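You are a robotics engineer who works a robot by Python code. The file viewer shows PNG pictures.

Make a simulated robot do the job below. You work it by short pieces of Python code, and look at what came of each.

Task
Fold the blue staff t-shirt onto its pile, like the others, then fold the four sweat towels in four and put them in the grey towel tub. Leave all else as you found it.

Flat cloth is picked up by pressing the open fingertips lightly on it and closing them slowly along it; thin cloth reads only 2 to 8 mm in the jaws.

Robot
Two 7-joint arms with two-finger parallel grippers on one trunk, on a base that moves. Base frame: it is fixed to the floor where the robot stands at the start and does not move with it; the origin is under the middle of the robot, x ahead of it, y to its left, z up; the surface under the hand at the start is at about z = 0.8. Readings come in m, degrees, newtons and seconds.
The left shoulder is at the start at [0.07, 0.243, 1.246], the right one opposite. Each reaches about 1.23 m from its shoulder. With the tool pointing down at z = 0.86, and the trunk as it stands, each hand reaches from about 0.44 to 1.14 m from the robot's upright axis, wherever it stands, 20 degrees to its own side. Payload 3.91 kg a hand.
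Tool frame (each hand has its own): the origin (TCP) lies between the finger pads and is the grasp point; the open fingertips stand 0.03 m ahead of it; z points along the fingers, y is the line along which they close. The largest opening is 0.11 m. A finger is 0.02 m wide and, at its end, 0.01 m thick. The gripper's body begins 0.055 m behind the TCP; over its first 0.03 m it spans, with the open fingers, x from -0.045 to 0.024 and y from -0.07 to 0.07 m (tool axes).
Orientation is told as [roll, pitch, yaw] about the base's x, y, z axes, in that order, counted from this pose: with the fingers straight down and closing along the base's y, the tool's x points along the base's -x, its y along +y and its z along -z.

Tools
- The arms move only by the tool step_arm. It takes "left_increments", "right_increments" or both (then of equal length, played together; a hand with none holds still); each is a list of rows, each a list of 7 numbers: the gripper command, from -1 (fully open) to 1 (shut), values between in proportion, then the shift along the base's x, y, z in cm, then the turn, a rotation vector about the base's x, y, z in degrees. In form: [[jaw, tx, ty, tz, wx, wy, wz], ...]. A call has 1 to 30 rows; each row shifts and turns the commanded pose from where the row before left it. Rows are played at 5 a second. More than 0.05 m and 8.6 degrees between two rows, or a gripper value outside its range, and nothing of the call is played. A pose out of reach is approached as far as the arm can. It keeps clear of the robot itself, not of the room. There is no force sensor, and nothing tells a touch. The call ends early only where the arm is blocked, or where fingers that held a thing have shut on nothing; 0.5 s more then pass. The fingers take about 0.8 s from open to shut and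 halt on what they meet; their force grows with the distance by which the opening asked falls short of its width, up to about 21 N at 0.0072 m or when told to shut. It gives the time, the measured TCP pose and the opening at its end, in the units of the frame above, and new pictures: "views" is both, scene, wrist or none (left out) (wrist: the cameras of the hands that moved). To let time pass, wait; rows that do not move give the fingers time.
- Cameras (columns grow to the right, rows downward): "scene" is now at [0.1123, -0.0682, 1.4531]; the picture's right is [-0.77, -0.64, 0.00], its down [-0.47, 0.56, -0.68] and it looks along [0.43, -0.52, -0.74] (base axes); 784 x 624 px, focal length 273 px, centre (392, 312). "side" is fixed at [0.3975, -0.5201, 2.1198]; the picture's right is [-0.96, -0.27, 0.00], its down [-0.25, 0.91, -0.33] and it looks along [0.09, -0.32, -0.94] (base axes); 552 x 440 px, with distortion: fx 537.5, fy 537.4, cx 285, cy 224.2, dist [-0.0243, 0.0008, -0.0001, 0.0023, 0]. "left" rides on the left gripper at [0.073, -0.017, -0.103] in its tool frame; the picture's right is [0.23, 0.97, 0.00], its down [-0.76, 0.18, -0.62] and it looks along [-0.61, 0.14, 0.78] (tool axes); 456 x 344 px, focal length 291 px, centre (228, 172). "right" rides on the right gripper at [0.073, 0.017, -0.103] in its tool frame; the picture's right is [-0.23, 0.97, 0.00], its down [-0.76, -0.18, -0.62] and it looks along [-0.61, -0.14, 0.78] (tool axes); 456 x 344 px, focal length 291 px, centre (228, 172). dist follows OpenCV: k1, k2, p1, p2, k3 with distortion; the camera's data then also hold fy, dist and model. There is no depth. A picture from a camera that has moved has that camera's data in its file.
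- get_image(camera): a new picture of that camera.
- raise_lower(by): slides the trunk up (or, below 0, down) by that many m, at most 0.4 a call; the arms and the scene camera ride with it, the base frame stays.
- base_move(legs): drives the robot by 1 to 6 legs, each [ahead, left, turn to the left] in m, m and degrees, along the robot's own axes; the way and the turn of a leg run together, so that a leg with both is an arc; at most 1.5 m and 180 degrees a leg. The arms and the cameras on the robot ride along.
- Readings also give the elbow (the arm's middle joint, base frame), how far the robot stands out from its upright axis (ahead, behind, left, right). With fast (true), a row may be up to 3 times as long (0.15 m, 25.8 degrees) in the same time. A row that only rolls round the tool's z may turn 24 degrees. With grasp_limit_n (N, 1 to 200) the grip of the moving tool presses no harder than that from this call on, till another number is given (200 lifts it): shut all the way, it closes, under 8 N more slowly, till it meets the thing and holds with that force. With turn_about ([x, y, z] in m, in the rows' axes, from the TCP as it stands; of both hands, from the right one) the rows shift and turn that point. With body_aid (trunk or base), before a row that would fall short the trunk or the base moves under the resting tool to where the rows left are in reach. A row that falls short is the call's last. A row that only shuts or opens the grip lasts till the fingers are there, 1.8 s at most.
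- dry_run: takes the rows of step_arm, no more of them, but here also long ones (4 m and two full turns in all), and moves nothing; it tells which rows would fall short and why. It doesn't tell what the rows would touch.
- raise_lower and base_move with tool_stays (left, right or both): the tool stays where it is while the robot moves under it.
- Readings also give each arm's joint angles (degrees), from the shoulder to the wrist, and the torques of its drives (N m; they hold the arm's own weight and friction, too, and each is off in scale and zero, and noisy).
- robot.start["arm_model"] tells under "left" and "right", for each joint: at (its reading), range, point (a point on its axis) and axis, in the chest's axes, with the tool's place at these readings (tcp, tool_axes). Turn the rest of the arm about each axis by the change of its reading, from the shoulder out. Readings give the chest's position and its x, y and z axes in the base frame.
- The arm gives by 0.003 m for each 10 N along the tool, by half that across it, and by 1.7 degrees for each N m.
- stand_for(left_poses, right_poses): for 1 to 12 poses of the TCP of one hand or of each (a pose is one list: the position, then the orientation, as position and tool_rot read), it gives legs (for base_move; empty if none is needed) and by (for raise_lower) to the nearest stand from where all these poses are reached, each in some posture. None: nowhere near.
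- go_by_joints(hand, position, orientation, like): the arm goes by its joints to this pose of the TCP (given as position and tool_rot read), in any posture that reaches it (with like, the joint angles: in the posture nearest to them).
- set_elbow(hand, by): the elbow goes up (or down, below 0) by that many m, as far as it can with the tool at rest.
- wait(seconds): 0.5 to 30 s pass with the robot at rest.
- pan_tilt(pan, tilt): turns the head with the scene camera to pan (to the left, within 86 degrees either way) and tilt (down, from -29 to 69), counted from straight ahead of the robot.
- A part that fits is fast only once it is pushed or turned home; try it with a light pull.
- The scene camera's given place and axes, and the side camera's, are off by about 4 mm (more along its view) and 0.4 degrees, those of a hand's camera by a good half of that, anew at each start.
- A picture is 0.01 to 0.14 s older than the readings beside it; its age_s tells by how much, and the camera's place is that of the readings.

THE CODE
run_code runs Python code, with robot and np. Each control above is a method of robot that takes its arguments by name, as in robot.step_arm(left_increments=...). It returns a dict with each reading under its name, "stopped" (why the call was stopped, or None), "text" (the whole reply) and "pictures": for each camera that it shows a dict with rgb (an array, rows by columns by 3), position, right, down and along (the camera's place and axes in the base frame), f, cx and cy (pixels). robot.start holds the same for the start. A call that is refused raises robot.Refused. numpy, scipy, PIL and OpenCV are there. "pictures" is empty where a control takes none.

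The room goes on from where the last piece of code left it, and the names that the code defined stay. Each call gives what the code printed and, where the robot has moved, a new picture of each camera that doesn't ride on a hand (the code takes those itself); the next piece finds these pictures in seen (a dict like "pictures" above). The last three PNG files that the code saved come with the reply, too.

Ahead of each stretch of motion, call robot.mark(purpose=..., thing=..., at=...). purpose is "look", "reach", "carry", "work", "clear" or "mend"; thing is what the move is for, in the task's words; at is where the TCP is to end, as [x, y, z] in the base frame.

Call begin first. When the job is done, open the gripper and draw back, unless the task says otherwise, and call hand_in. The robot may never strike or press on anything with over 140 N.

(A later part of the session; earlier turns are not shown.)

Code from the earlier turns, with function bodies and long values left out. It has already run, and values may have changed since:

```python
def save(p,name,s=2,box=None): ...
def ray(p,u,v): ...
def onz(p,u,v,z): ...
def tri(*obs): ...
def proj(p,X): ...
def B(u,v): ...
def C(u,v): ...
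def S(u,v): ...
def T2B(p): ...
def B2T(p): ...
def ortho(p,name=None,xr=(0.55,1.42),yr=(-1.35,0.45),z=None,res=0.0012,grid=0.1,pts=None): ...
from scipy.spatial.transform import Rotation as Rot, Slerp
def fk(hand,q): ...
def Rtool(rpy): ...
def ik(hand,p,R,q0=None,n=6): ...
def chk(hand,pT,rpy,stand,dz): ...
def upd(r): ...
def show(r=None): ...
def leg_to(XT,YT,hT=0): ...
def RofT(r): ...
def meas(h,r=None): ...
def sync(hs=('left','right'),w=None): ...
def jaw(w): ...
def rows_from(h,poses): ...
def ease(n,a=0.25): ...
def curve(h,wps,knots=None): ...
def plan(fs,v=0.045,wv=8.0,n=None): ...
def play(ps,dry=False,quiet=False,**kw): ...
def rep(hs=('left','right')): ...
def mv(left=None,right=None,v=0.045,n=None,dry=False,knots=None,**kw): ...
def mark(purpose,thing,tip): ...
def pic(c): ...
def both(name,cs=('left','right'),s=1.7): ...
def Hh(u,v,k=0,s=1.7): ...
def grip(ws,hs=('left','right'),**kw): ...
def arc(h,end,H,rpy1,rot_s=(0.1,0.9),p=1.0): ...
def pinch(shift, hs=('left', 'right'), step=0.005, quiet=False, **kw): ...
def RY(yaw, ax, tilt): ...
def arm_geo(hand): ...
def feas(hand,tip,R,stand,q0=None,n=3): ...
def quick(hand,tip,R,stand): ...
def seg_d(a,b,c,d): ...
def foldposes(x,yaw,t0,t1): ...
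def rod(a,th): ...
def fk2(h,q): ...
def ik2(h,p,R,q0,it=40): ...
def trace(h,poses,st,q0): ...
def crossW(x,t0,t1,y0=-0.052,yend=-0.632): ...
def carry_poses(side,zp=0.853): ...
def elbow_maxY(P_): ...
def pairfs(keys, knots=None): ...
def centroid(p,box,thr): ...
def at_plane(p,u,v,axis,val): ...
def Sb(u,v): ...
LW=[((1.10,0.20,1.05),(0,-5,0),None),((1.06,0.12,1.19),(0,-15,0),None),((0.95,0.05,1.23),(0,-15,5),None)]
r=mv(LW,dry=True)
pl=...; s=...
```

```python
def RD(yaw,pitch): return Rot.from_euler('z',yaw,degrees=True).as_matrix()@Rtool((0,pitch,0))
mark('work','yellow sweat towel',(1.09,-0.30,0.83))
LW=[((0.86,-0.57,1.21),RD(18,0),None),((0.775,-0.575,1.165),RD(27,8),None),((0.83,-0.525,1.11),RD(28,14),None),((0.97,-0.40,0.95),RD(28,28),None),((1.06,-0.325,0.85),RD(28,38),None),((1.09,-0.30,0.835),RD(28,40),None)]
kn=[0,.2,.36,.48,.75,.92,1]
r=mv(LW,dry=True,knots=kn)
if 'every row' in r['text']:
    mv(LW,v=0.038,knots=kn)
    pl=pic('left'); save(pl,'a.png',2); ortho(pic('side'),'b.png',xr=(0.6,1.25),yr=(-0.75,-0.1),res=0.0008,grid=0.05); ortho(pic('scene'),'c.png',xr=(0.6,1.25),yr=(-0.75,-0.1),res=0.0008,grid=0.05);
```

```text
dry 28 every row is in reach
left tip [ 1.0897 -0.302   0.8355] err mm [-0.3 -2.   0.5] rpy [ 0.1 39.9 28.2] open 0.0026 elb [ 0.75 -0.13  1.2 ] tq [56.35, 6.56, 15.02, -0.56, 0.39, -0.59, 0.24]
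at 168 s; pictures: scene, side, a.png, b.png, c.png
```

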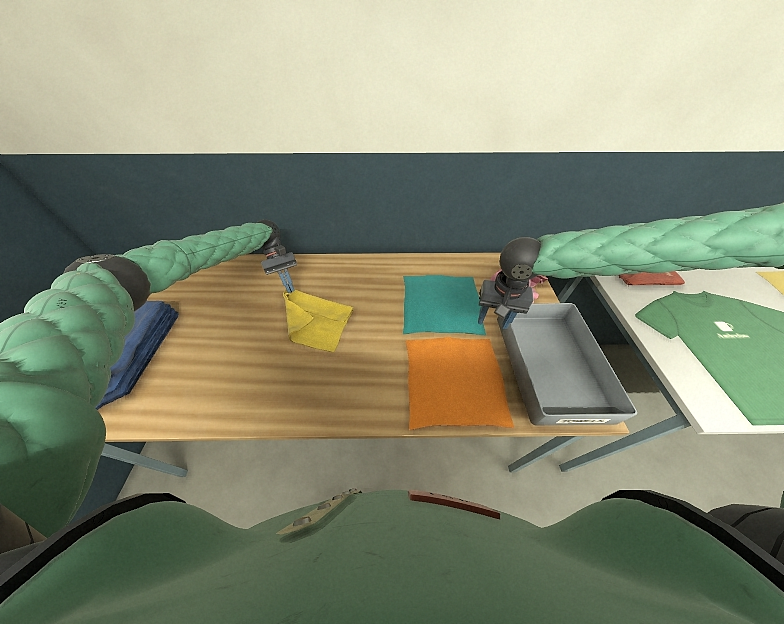

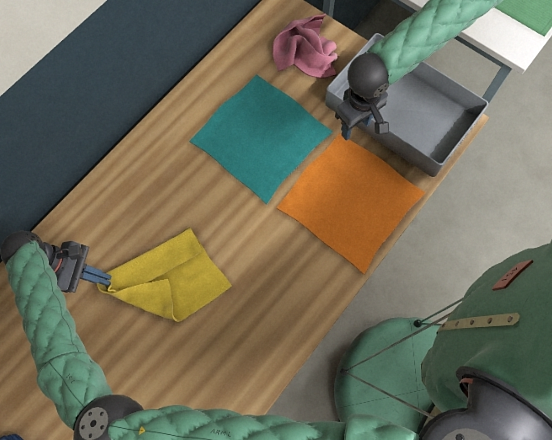

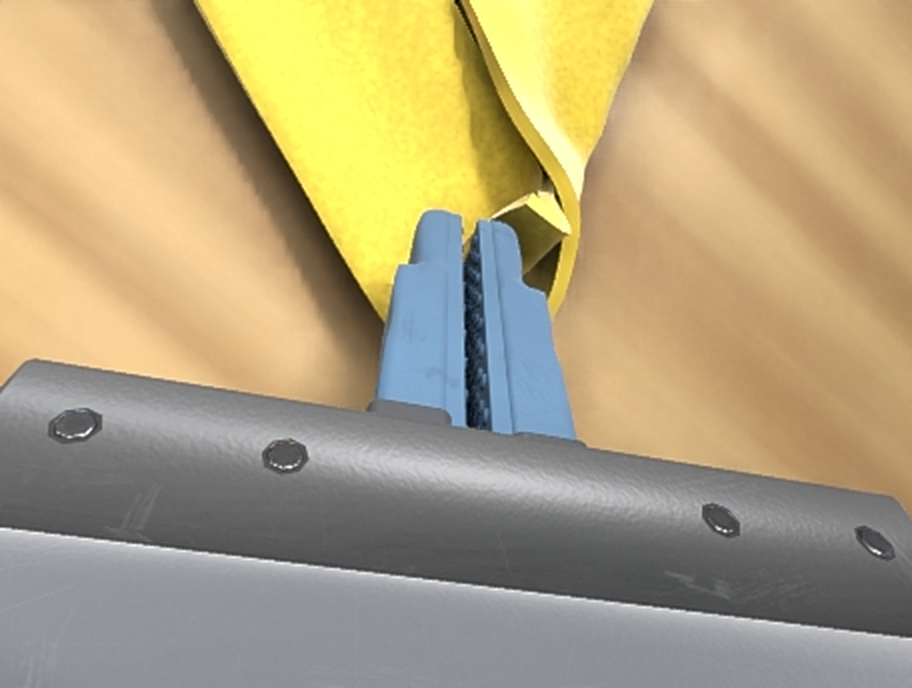

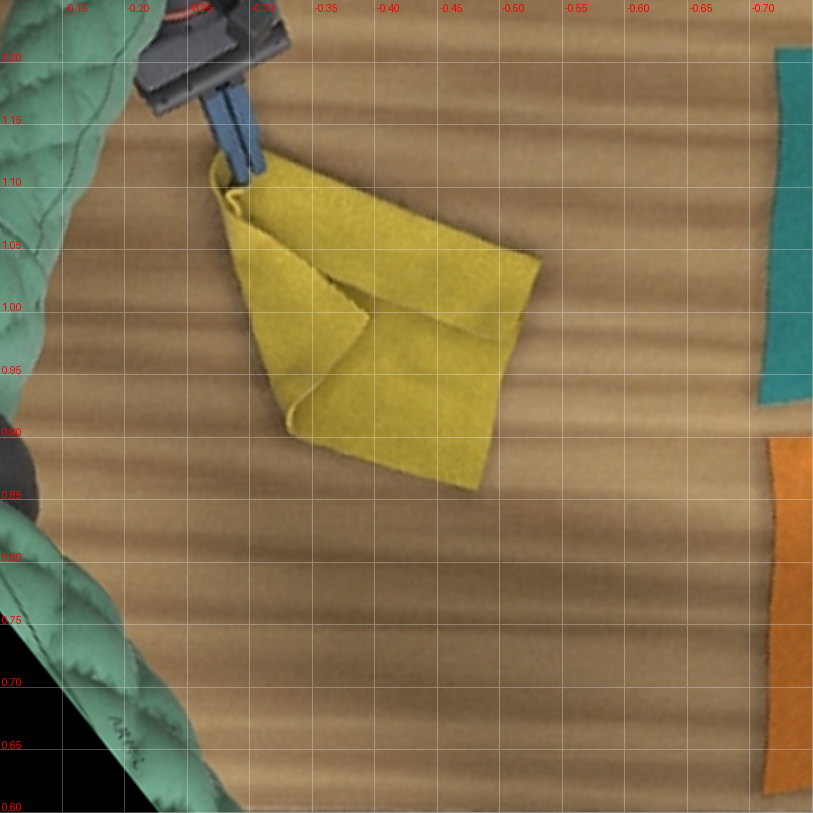

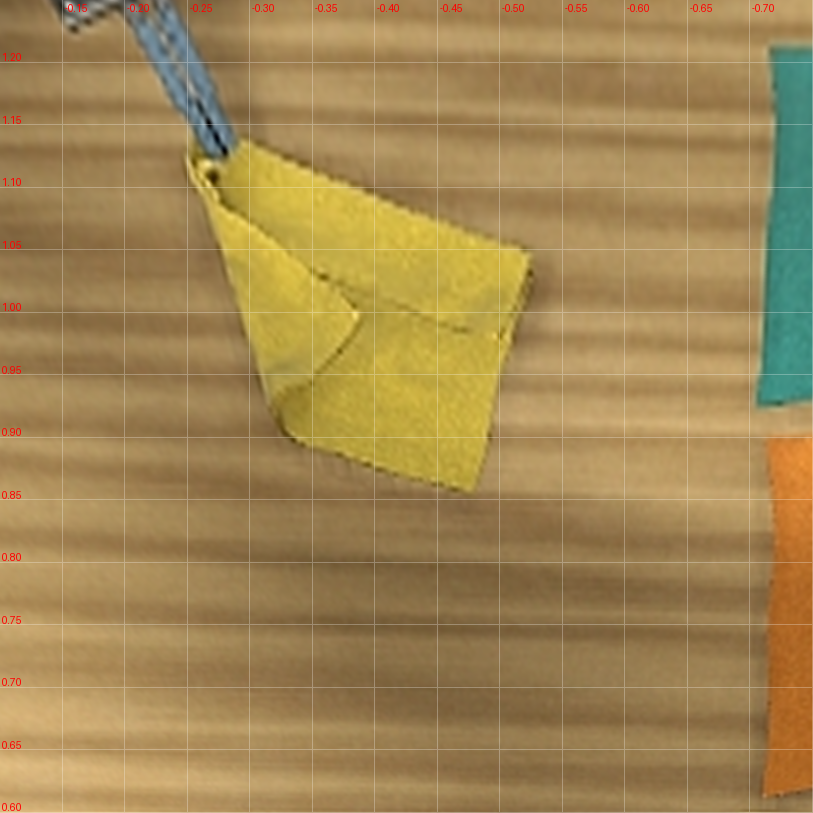

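```python
mark('clear','yellow sweat towel',(1.08,-0.27,0.95))
mv([((1.125,-0.285,0.835),None,None)],n=3,quiet=True)
grip([0.04],hs=('left',),quiet=True)
mv([((1.15,-0.27,0.875),RD(28,34),None),((1.08,-0.25,0.96),RD(15,10),None)],v=0.035)
pl=pic('left'); save(pl,'a.png',2); ortho(pic('side'),'b.png',xr=(0.65,1.3),yr=(-0.75,-0.1),res=0.0008,grid=0.05); ortho(pic('scene'),'c.png',xr=(0.65,1.3),yr=(-0.75,-0.1),res=0.0008,grid=0.05);
```

```text
left tip [ 1.0792 -0.2521  0.9597] err mm [-0.8 -2.1 -0.3] rpy [ 0.1  9.6 15.2] open 0.0397 elb [ 0.68 -0.01  1.3 ] tq [49.58, 2.31, 20.09, -1.37, 0.1, -0.25, 0.46]
at 172 s; pictures: scene, side, a.png, b.png, c.png
```

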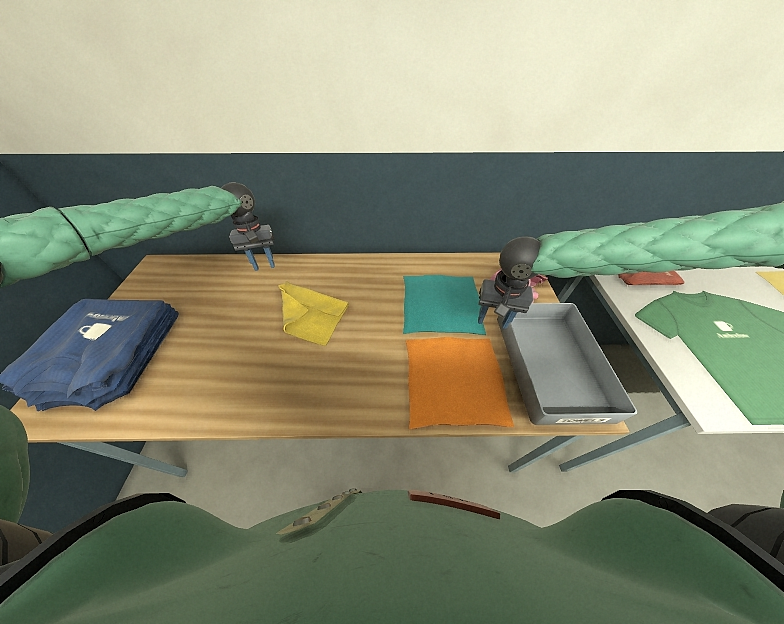

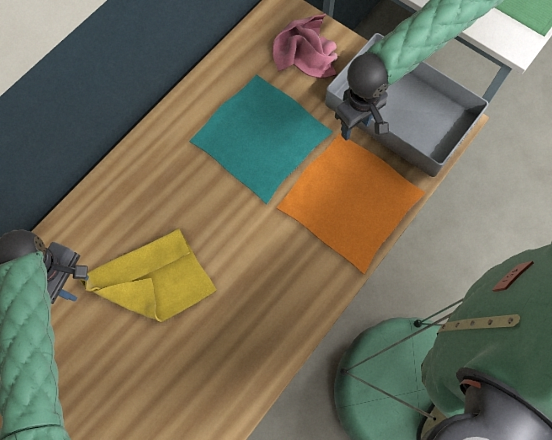

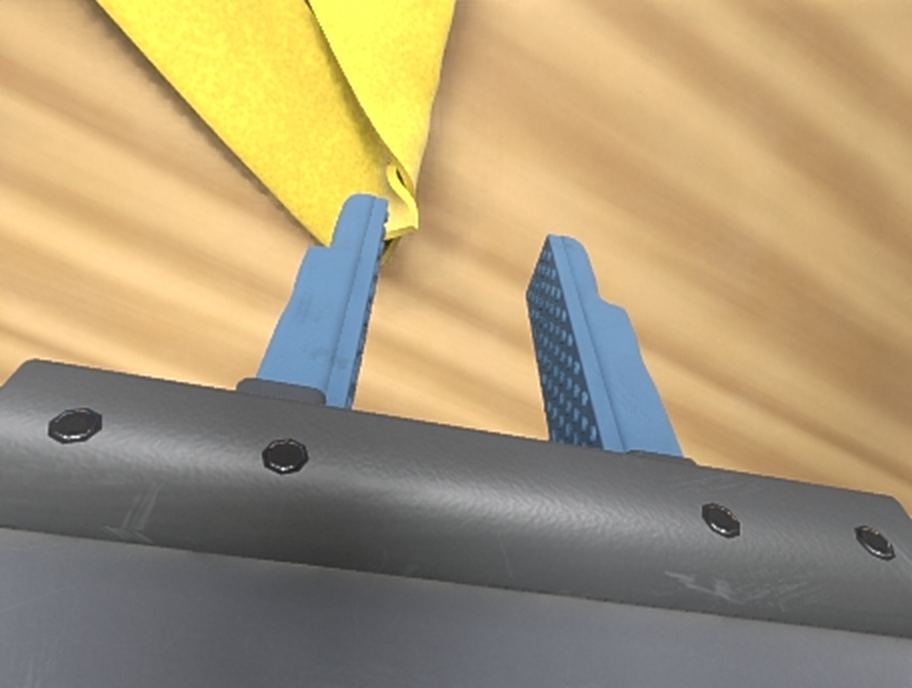

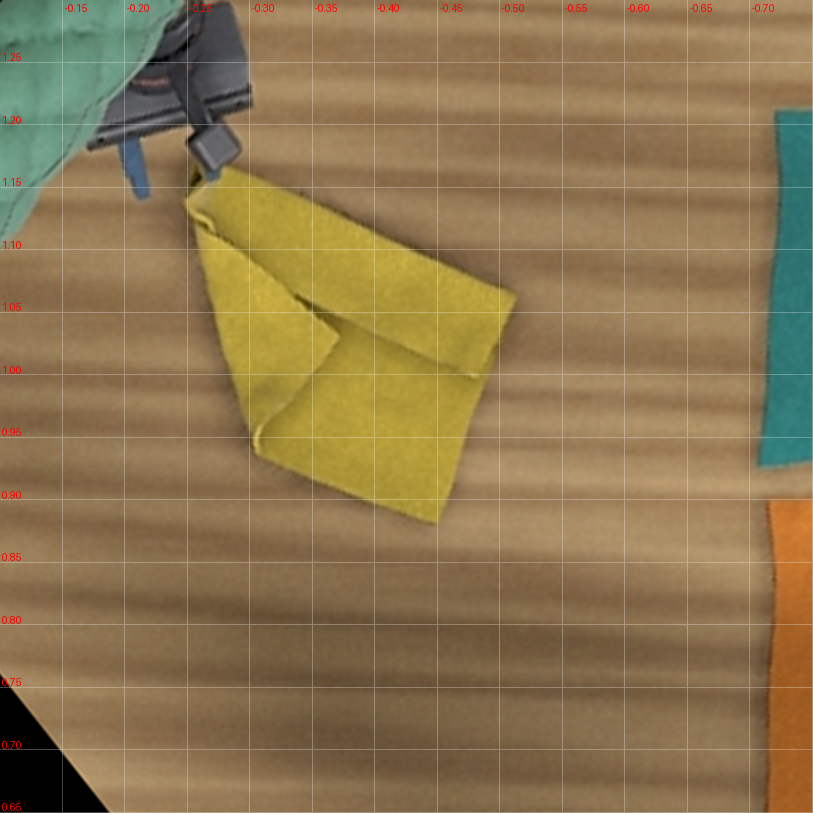

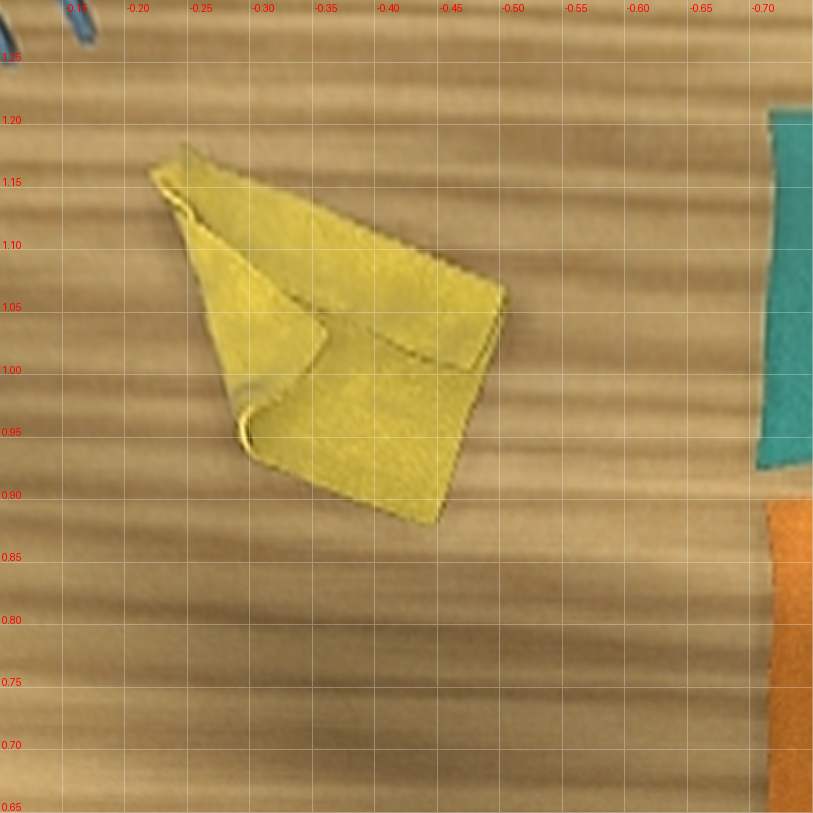

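```python
mark('reach','yellow sweat towel',(1.02,-0.345,0.81))
mv([((1.04,-0.32,0.89),Rtool((0,0,-28)),0.036),((1.019,-0.345,0.845),Rtool((0,0,-39)),0.036)],v=0.035)
pl=pic('left'); save(pl,'a.png',3); ortho(pl,'b.png',xr=(0.92,1.12),yr=(-0.45,-0.25),res=0.00025,grid=0.02,z=0.807);
```

```text
left tip [ 1.019  -0.3471  0.8456] err mm [ 0.  -2.1  0.6] rpy [  0.2   0.  -38.7] open 0.0368 elb [ 0.68 -0.02  1.26] tq [44.52, 4.05, 19.67, 0.35, -0.07, -0.11, 0.14]
at 175 s; pictures: scene, side, a.png, b.png
```

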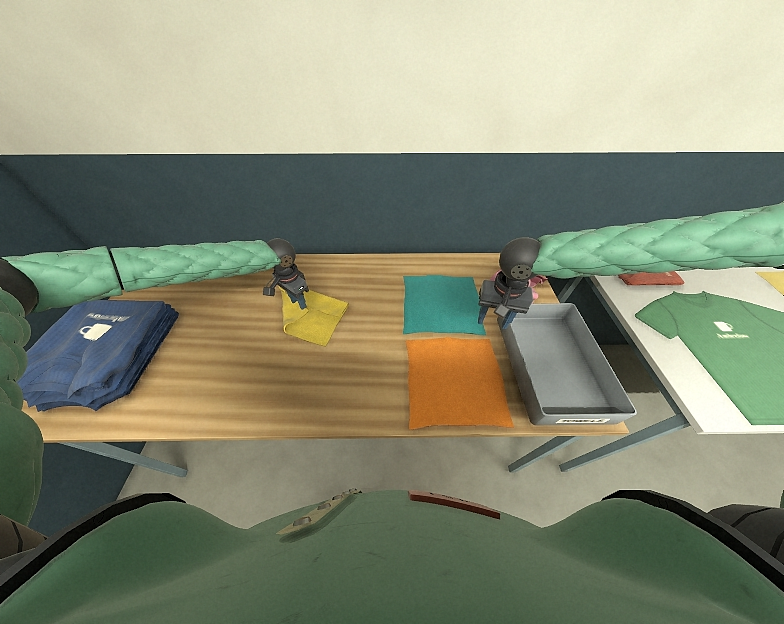

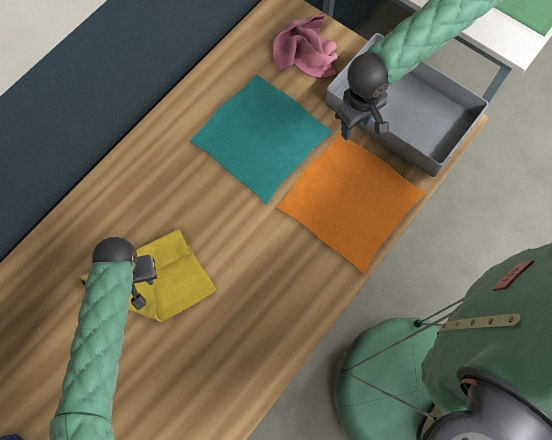

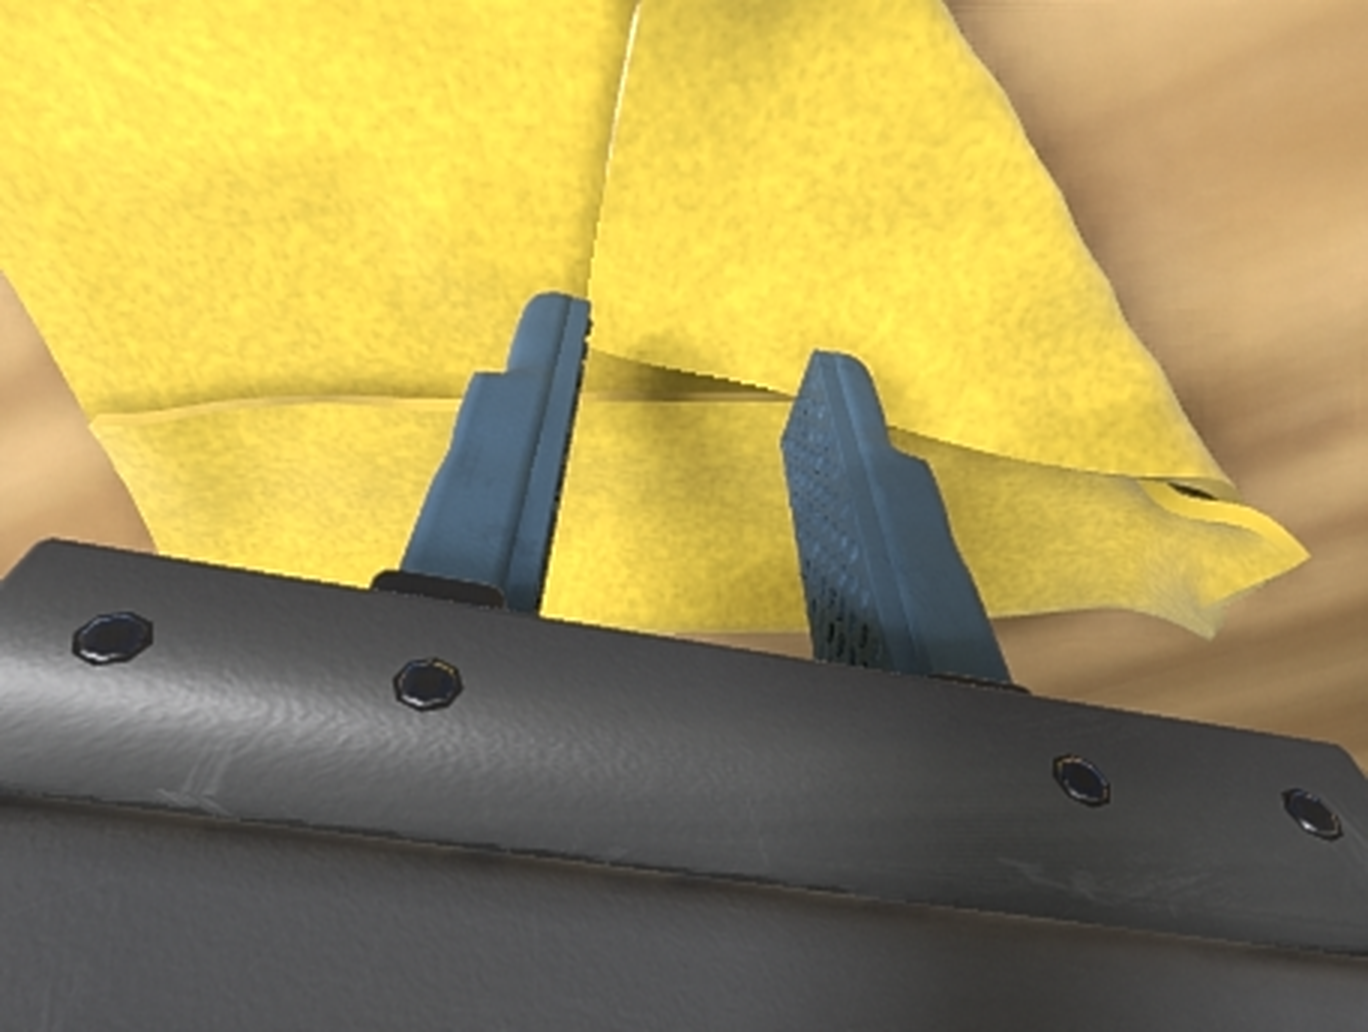

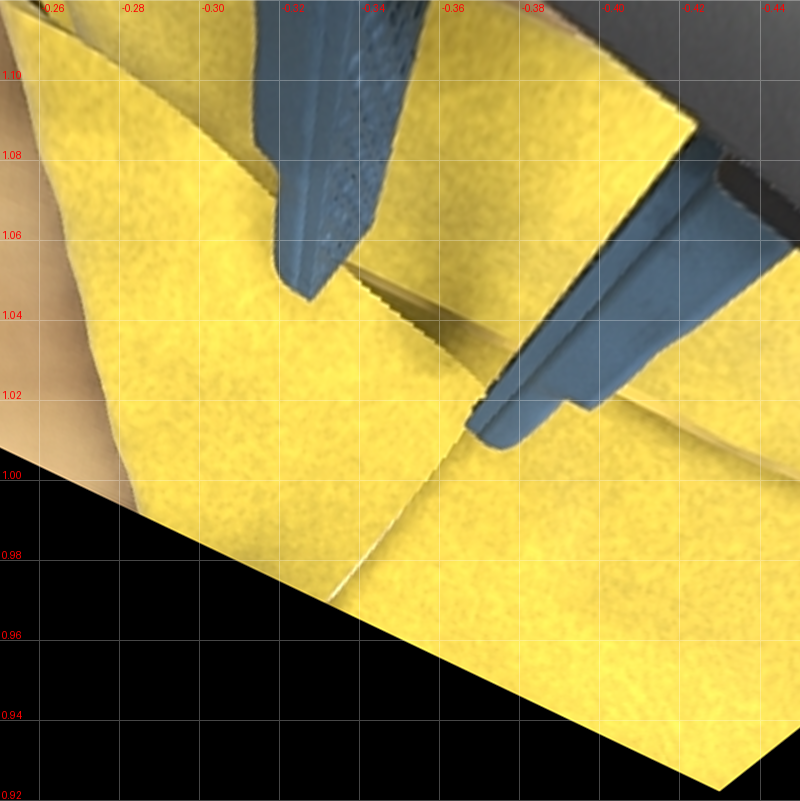

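```python
n_=np.array([0.617,0.787,0]); Rb=rod(np.cross(n_,[0,0,1]),np.radians(3.2))@Rtool((0,0,-38))
mark('work','yellow sweat towel',(1.016,-0.35,0.805))
mv([((1.016,-0.350,0.815),Rb,None),((1.016,-0.350,0.8045),Rb,None)],v=0.015)
pl=pic('left'); save(pl,'a.png',2)
```

```text
left tip [ 1.0155 -0.3526  0.8059] err mm [-0.5 -2.6  1.4] rpy [  3.2  -0.2 -37.9] open 0.0368 elb [ 0.68 -0.03  1.24] tq [41.9, 4.2, 18.59, 2.2, -0.14, 0.05, 0.33]
at 176 s; pictures: scene, side, a.png
```

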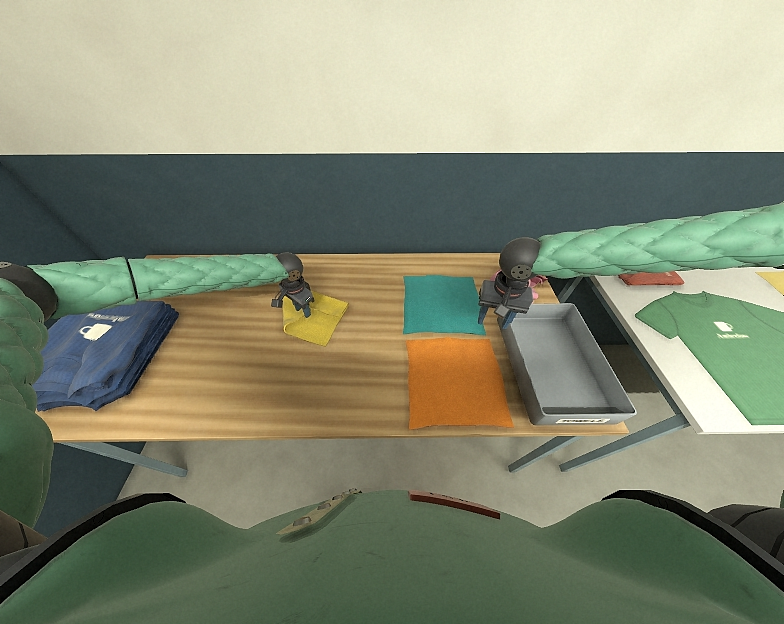

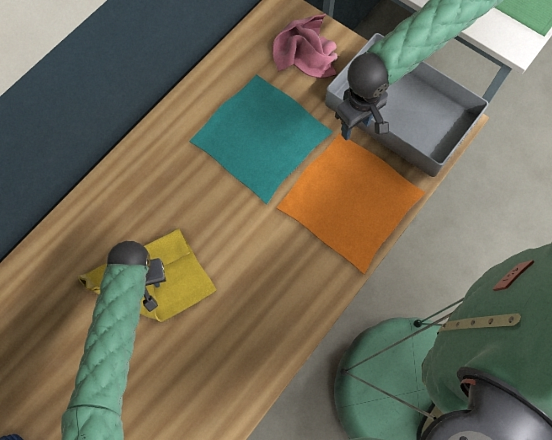

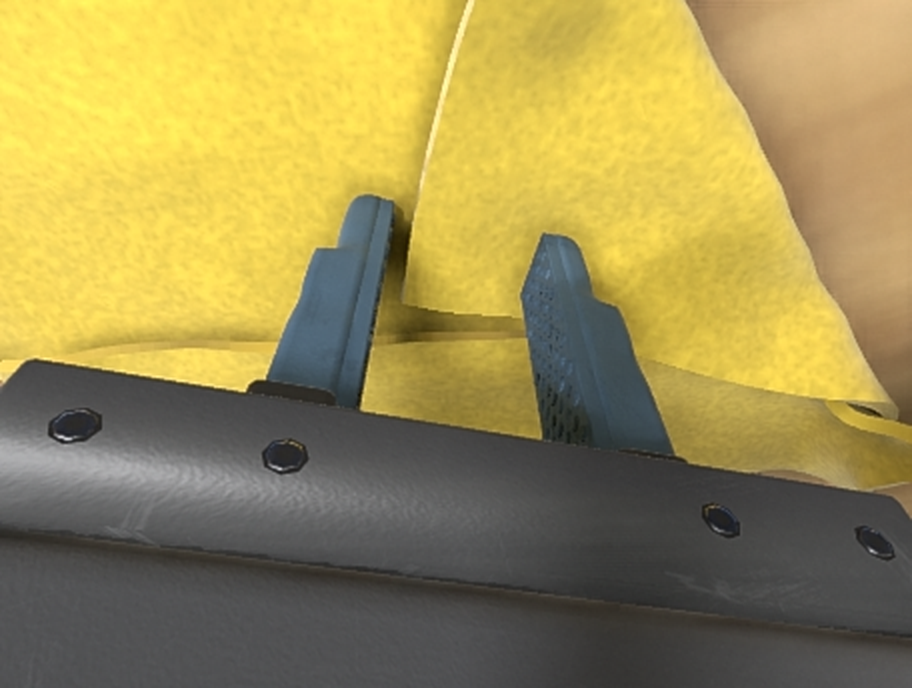

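```python
pinch({'left':n_*0.015+[0,0,0.0005]},hs=('left',),step=0.006)
pl=pic('left'); save(pl,'a.png',2)
```

```text
left tip [ 1.0246 -0.3408  0.8064] err mm [-0.6 -2.6  1.4] rpy [  3.3  -0.2 -37.9] open 0.0072 elb [ 0.68 -0.03  1.25] tq [43.7, 5.06, 16.17, -0.18, -0.27, -0.26, 0.23]
at 183 s; pictures: scene, side, a.png
```

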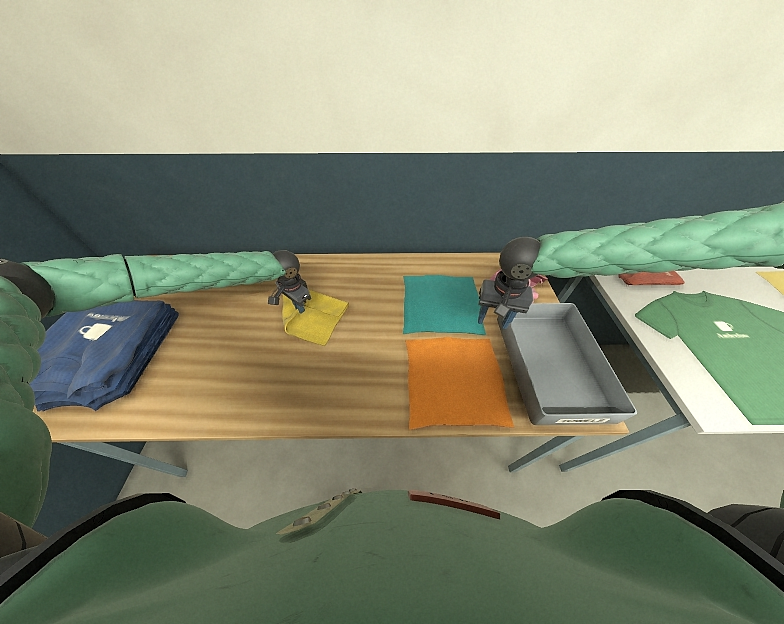

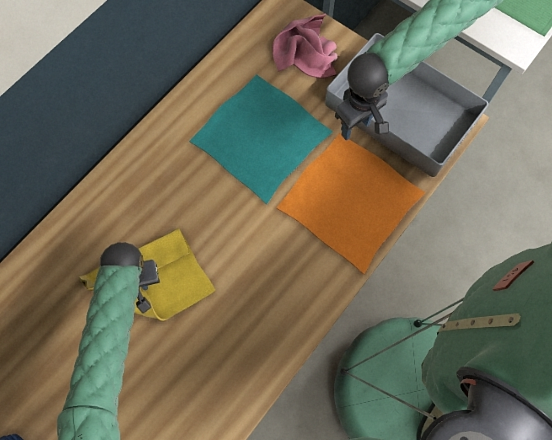

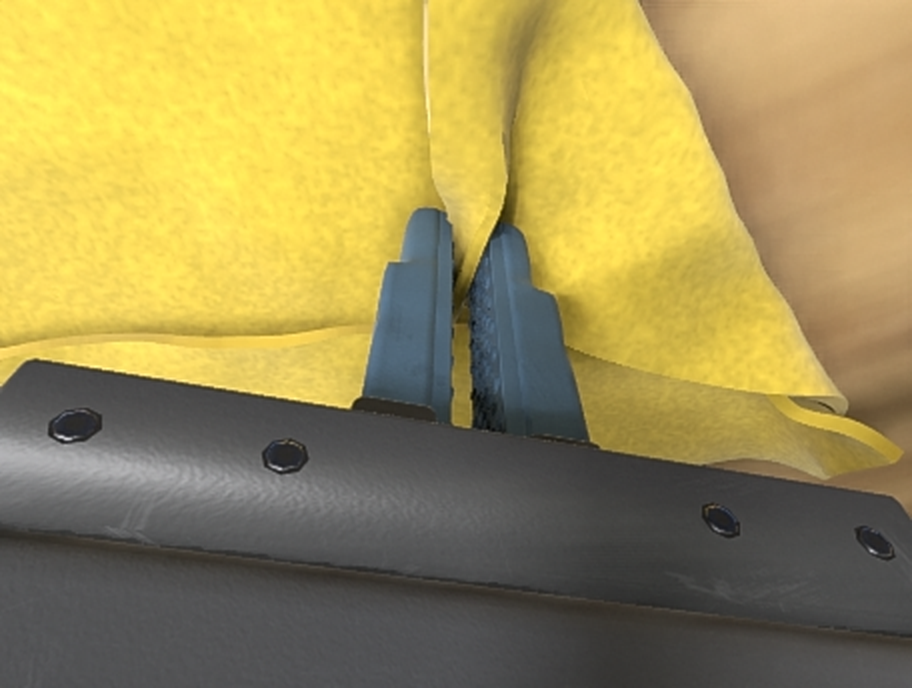

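```python
mark('work','yellow sweat towel',(0.985,-0.225,0.845))
LW=[((1.012,-0.31,0.86),Rtool((0,0,-10)),None),((0.995,-0.26,0.868),Rtool((0,0,35)),None),((0.985,-0.225,0.845),Rtool((0,0,69)),None)]
RW=[((0.85,-0.74,0.95),Rtool((0,0,12)),0.045),((0.88,-0.53,0.90),Rtool((0,0,48)),0.036),((0.893,-0.443,0.84),Rtool((0,0,69)),0.036)]
kn=[0,.33,.7,1]
r=mv(LW,RW,dry=True,knots=kn)
if 'every row' in r['text']:
    mv(LW,RW,knots=kn); show()
    pl,pr=both('a.png'); ortho(pr,'b.png',xr=(0.8,1.0),yr=(-0.55,-0.35),res=0.00025,grid=0.02,z=0.804); ortho(pic('scene'),'c.png',xr=(0.65,1.3),yr=(-0.75,-0.1),res=0.0008,grid=0.05);
```

```text
dry 19 every row is in reach
left tip [ 0.9846 -0.2275  0.8452] err mm [-0.4 -2.5  0.2] rpy [-0.  -0.1 69. ] open 0.0043 elb [0.6  0.04 1.26] tq [38.81, 8.11, 19.03, 1.91, -0.07, -0.09, 0.27]
right tip [ 0.8925 -0.4458  0.8401] err mm [-0.5 -2.8  0.1] rpy [ 0.1  0.1 68.9] open 0.0371 elb [ 0.86 -0.89  1.3 ] tq [41.76, -1.78, 20.31, -1.3, 0.02, -0.29, -0.18]
left T [ 0.9846 -0.2276  0.8752] rpy [-0.  -0.1 69. ] open 0.0043 elbowT [0.596 0.036 1.263] q [70.4, 61.7, -95.7, 98.3, 76.1, -68.7, 109.1]
right T [ 0.8926 -0.4457  0.8701] rpy [ 0.1  0.1 68.9] open 0.0371 elbowT [ 0.856 -0.893  1.299] q [85.0, 1.9, -117.2, 91.0, 83.4, -62.7, 22.7]
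standT [ 0.2493 -0.6609] head -0.45 chest z 1.3626 stopped None t 187.6
at 188 s; pictures: scene, side, a.png, b.png, c.png
```

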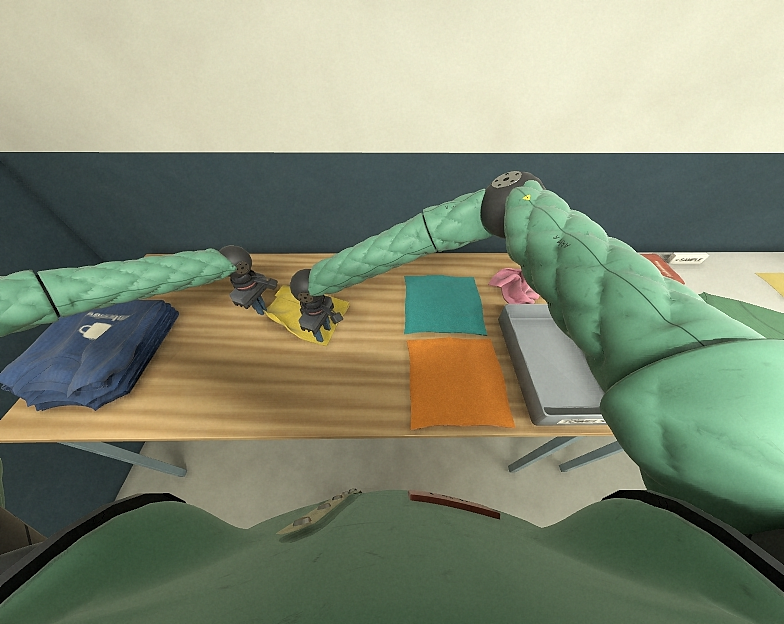

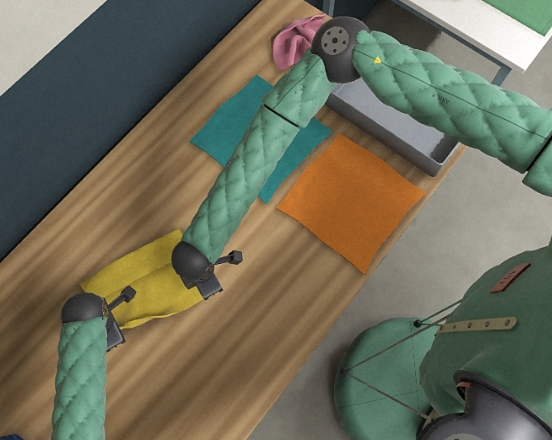

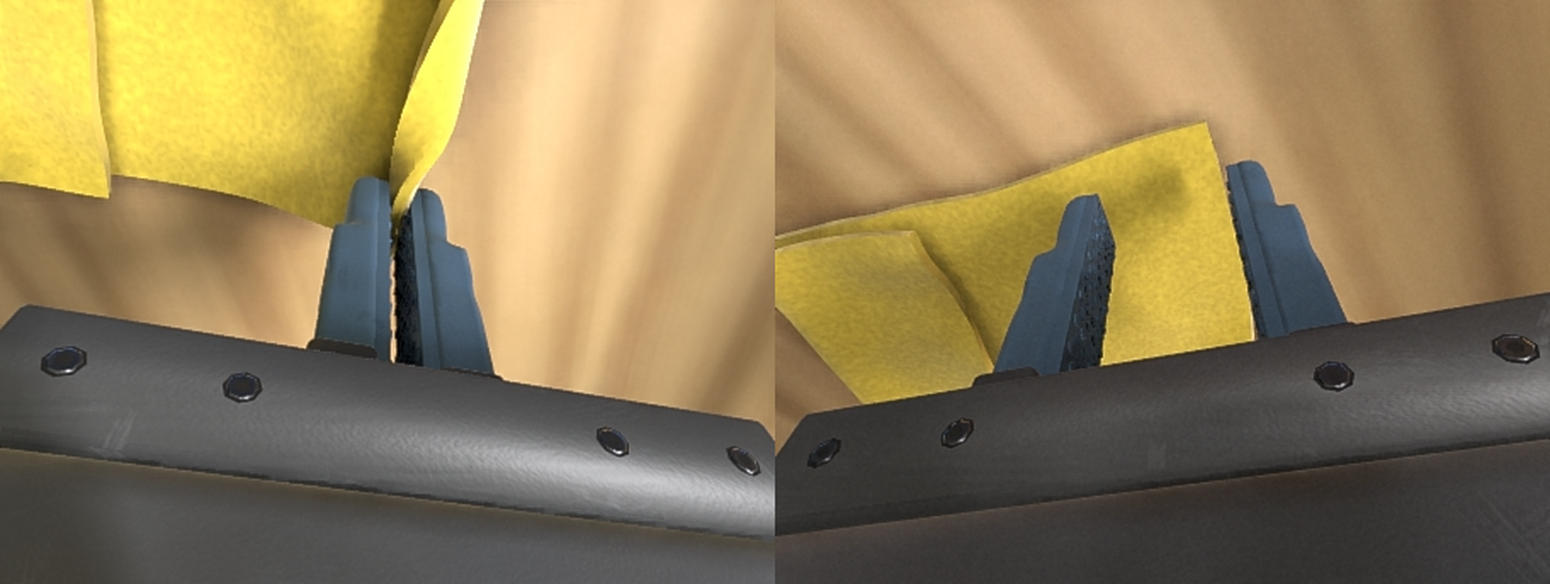

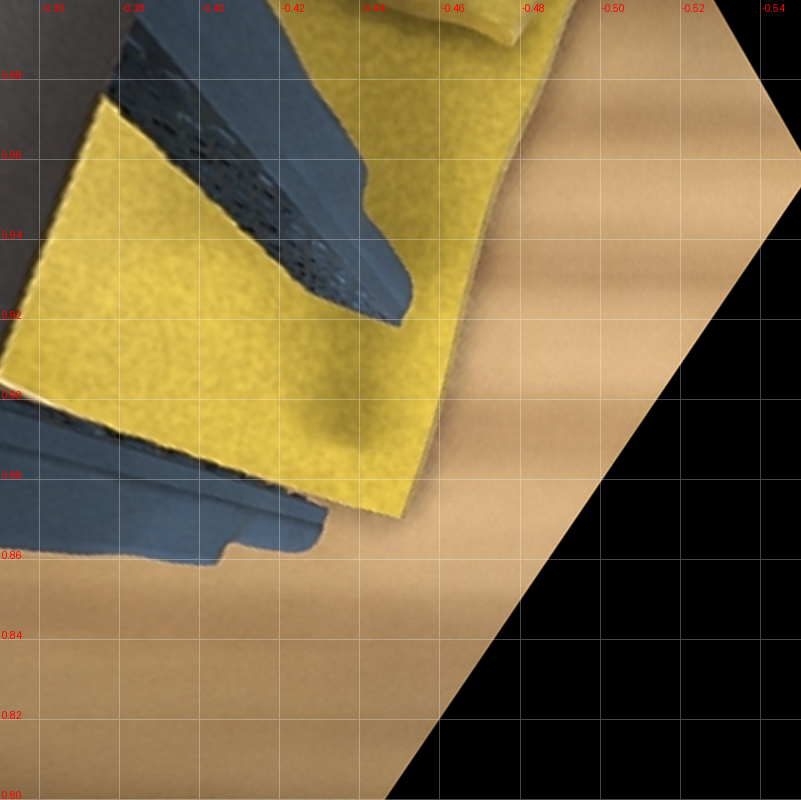

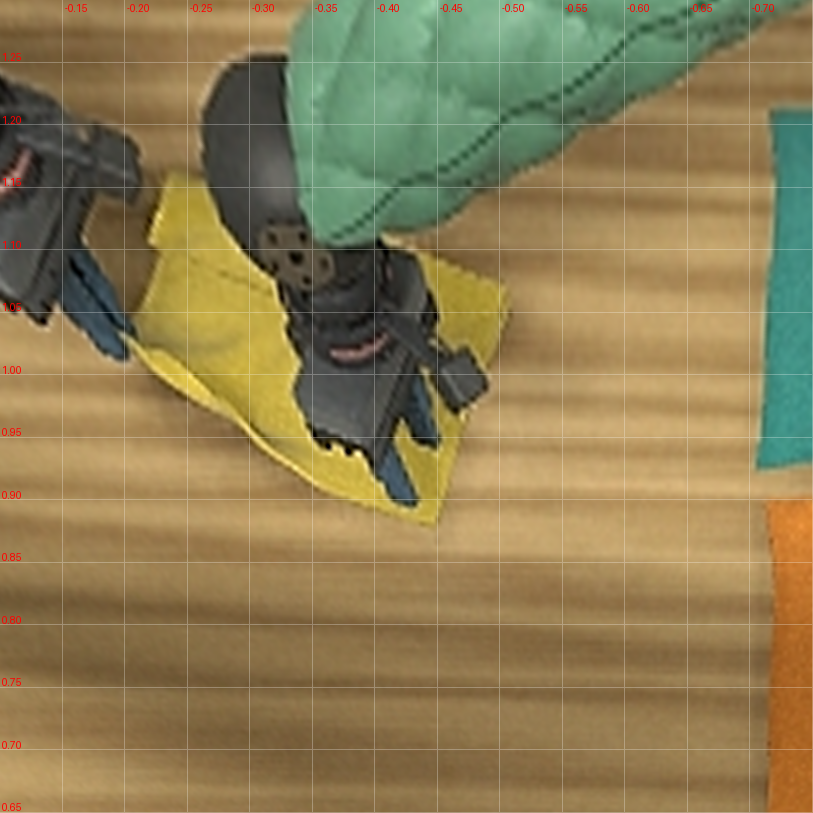

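```python
def scoopR(n,yaw,deg=3.2):
    n=np.array([n[0],n[1],0.]); n/=np.linalg.norm(n); return rod(np.cross(n,[0,0,1]),np.radians(deg))@Rtool((0,0,yaw))
nA=np.array([0.949,-0.315,0]); Ra=scoopR(nA,71)
mark('work','yellow sweat towel',(0.887,-0.4375,0.802))
mv(None,[((0.887,-0.4375,0.813),Ra,None),((0.887,-0.4375,0.8015),Ra,None)],v=0.015)
pinch({'right':nA*0.015+[0,0,0.0005]},hs=('right',),step=0.007)
pl,pr=both('a.png')
```

```text
right tip [ 0.8861 -0.4397  0.8027] err mm [-0.9 -2.2  1.2] rpy [-3.  -0.1 71.2] open 0.0371 elb [ 0.85 -0.87  1.28] tq [38.76, -2.78, 17.41, -0.7, -0.12, -0.32, 0.03]
right tip [ 0.9005 -0.4444  0.8034] err mm [-0.7 -2.1  1.4] rpy [-3.4  0.  71.2] open 0.0058 elb [ 0.85 -0.88  1.28] tq [40.09, -1.58, 16.91, -2.83, -0.33, -0.38, 0.0]
at 195 s; pictures: scene, side, a.png
```

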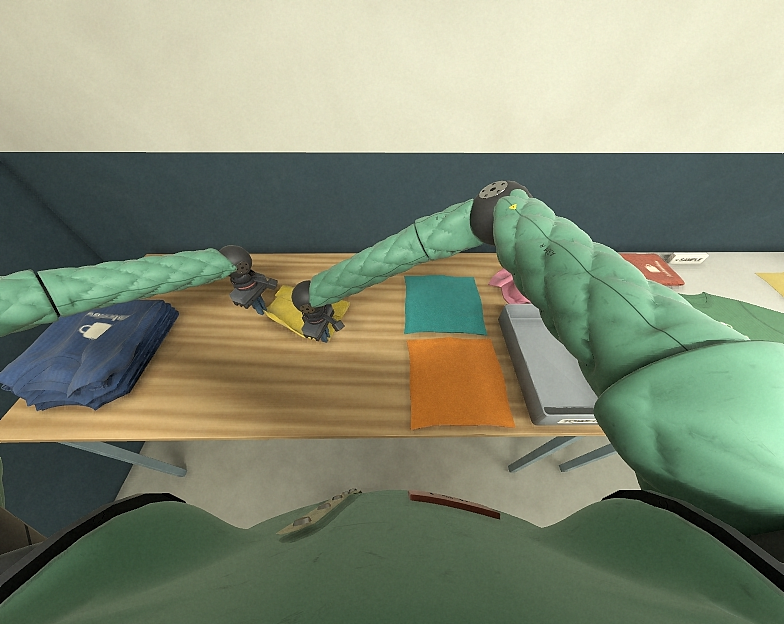

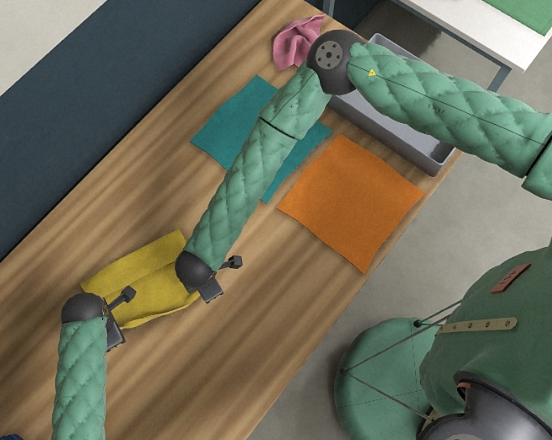

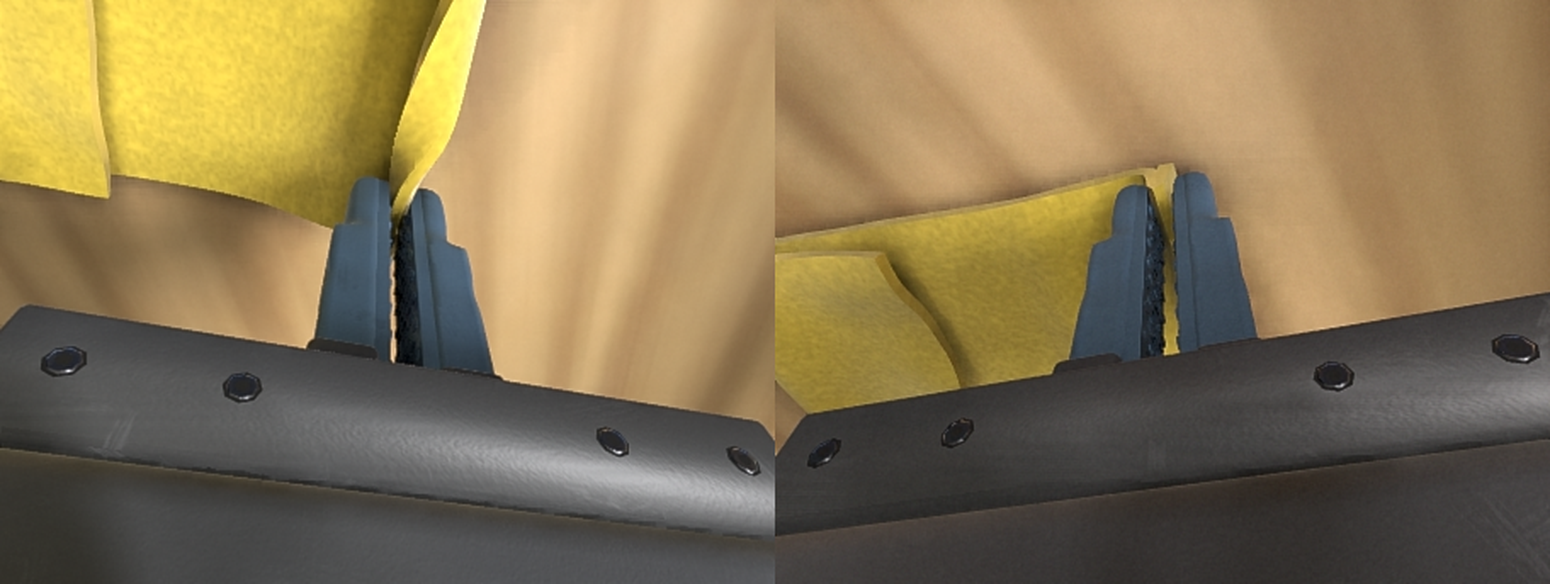

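```python
R90=Rtool((0,0,90))
LW=[((1.0,-0.25,0.96),Rtool((0,0,77)),None),((1.02,-0.33,1.08),Rtool((0,0,86)),None),((1.02,-0.379,1.105),R90,None)]
RW=[((0.945,-0.485,0.95),Rtool((0,0,77)),None),((1.005,-0.571,1.08),Rtool((0,0,86)),None),((1.02,-0.621,1.105),R90,None)]
kn=[0,.4,.82,1]
r=mv(LW,RW,dry=True,knots=kn)
if 'every row' in r['text']:
    mark('work','yellow sweat towel',LW[-1][0])
    mv(LW,RW,knots=kn,v=0.032)
    pl,pr=both('a.png'); s=pic('scene'); save(s,'b.png',5,(240,130,460,350))
```

```text
dry 12 every row is in reach
left tip [ 1.0196 -0.3812  1.1055] err mm [-0.4 -2.2  0.5] rpy [ 0.1  0.2 90. ] open 0.0043 elb [ 0.67 -0.01  1.34] tq [44.28, 0.54, 22.32, -2.13, -0.12, 0.07, 0.32]
right tip [ 1.0202 -0.6235  1.105 ] err mm [ 0.2 -2.5  0. ] rpy [ 0.3  0.1 90.1] open 0.0058 elb [ 0.82 -1.08  1.45] tq [45.27, 0.2, 22.83, -4.99, -0.11, -0.45, 0.01]
at 200 s; pictures: scene, side, a.png, b.png
```

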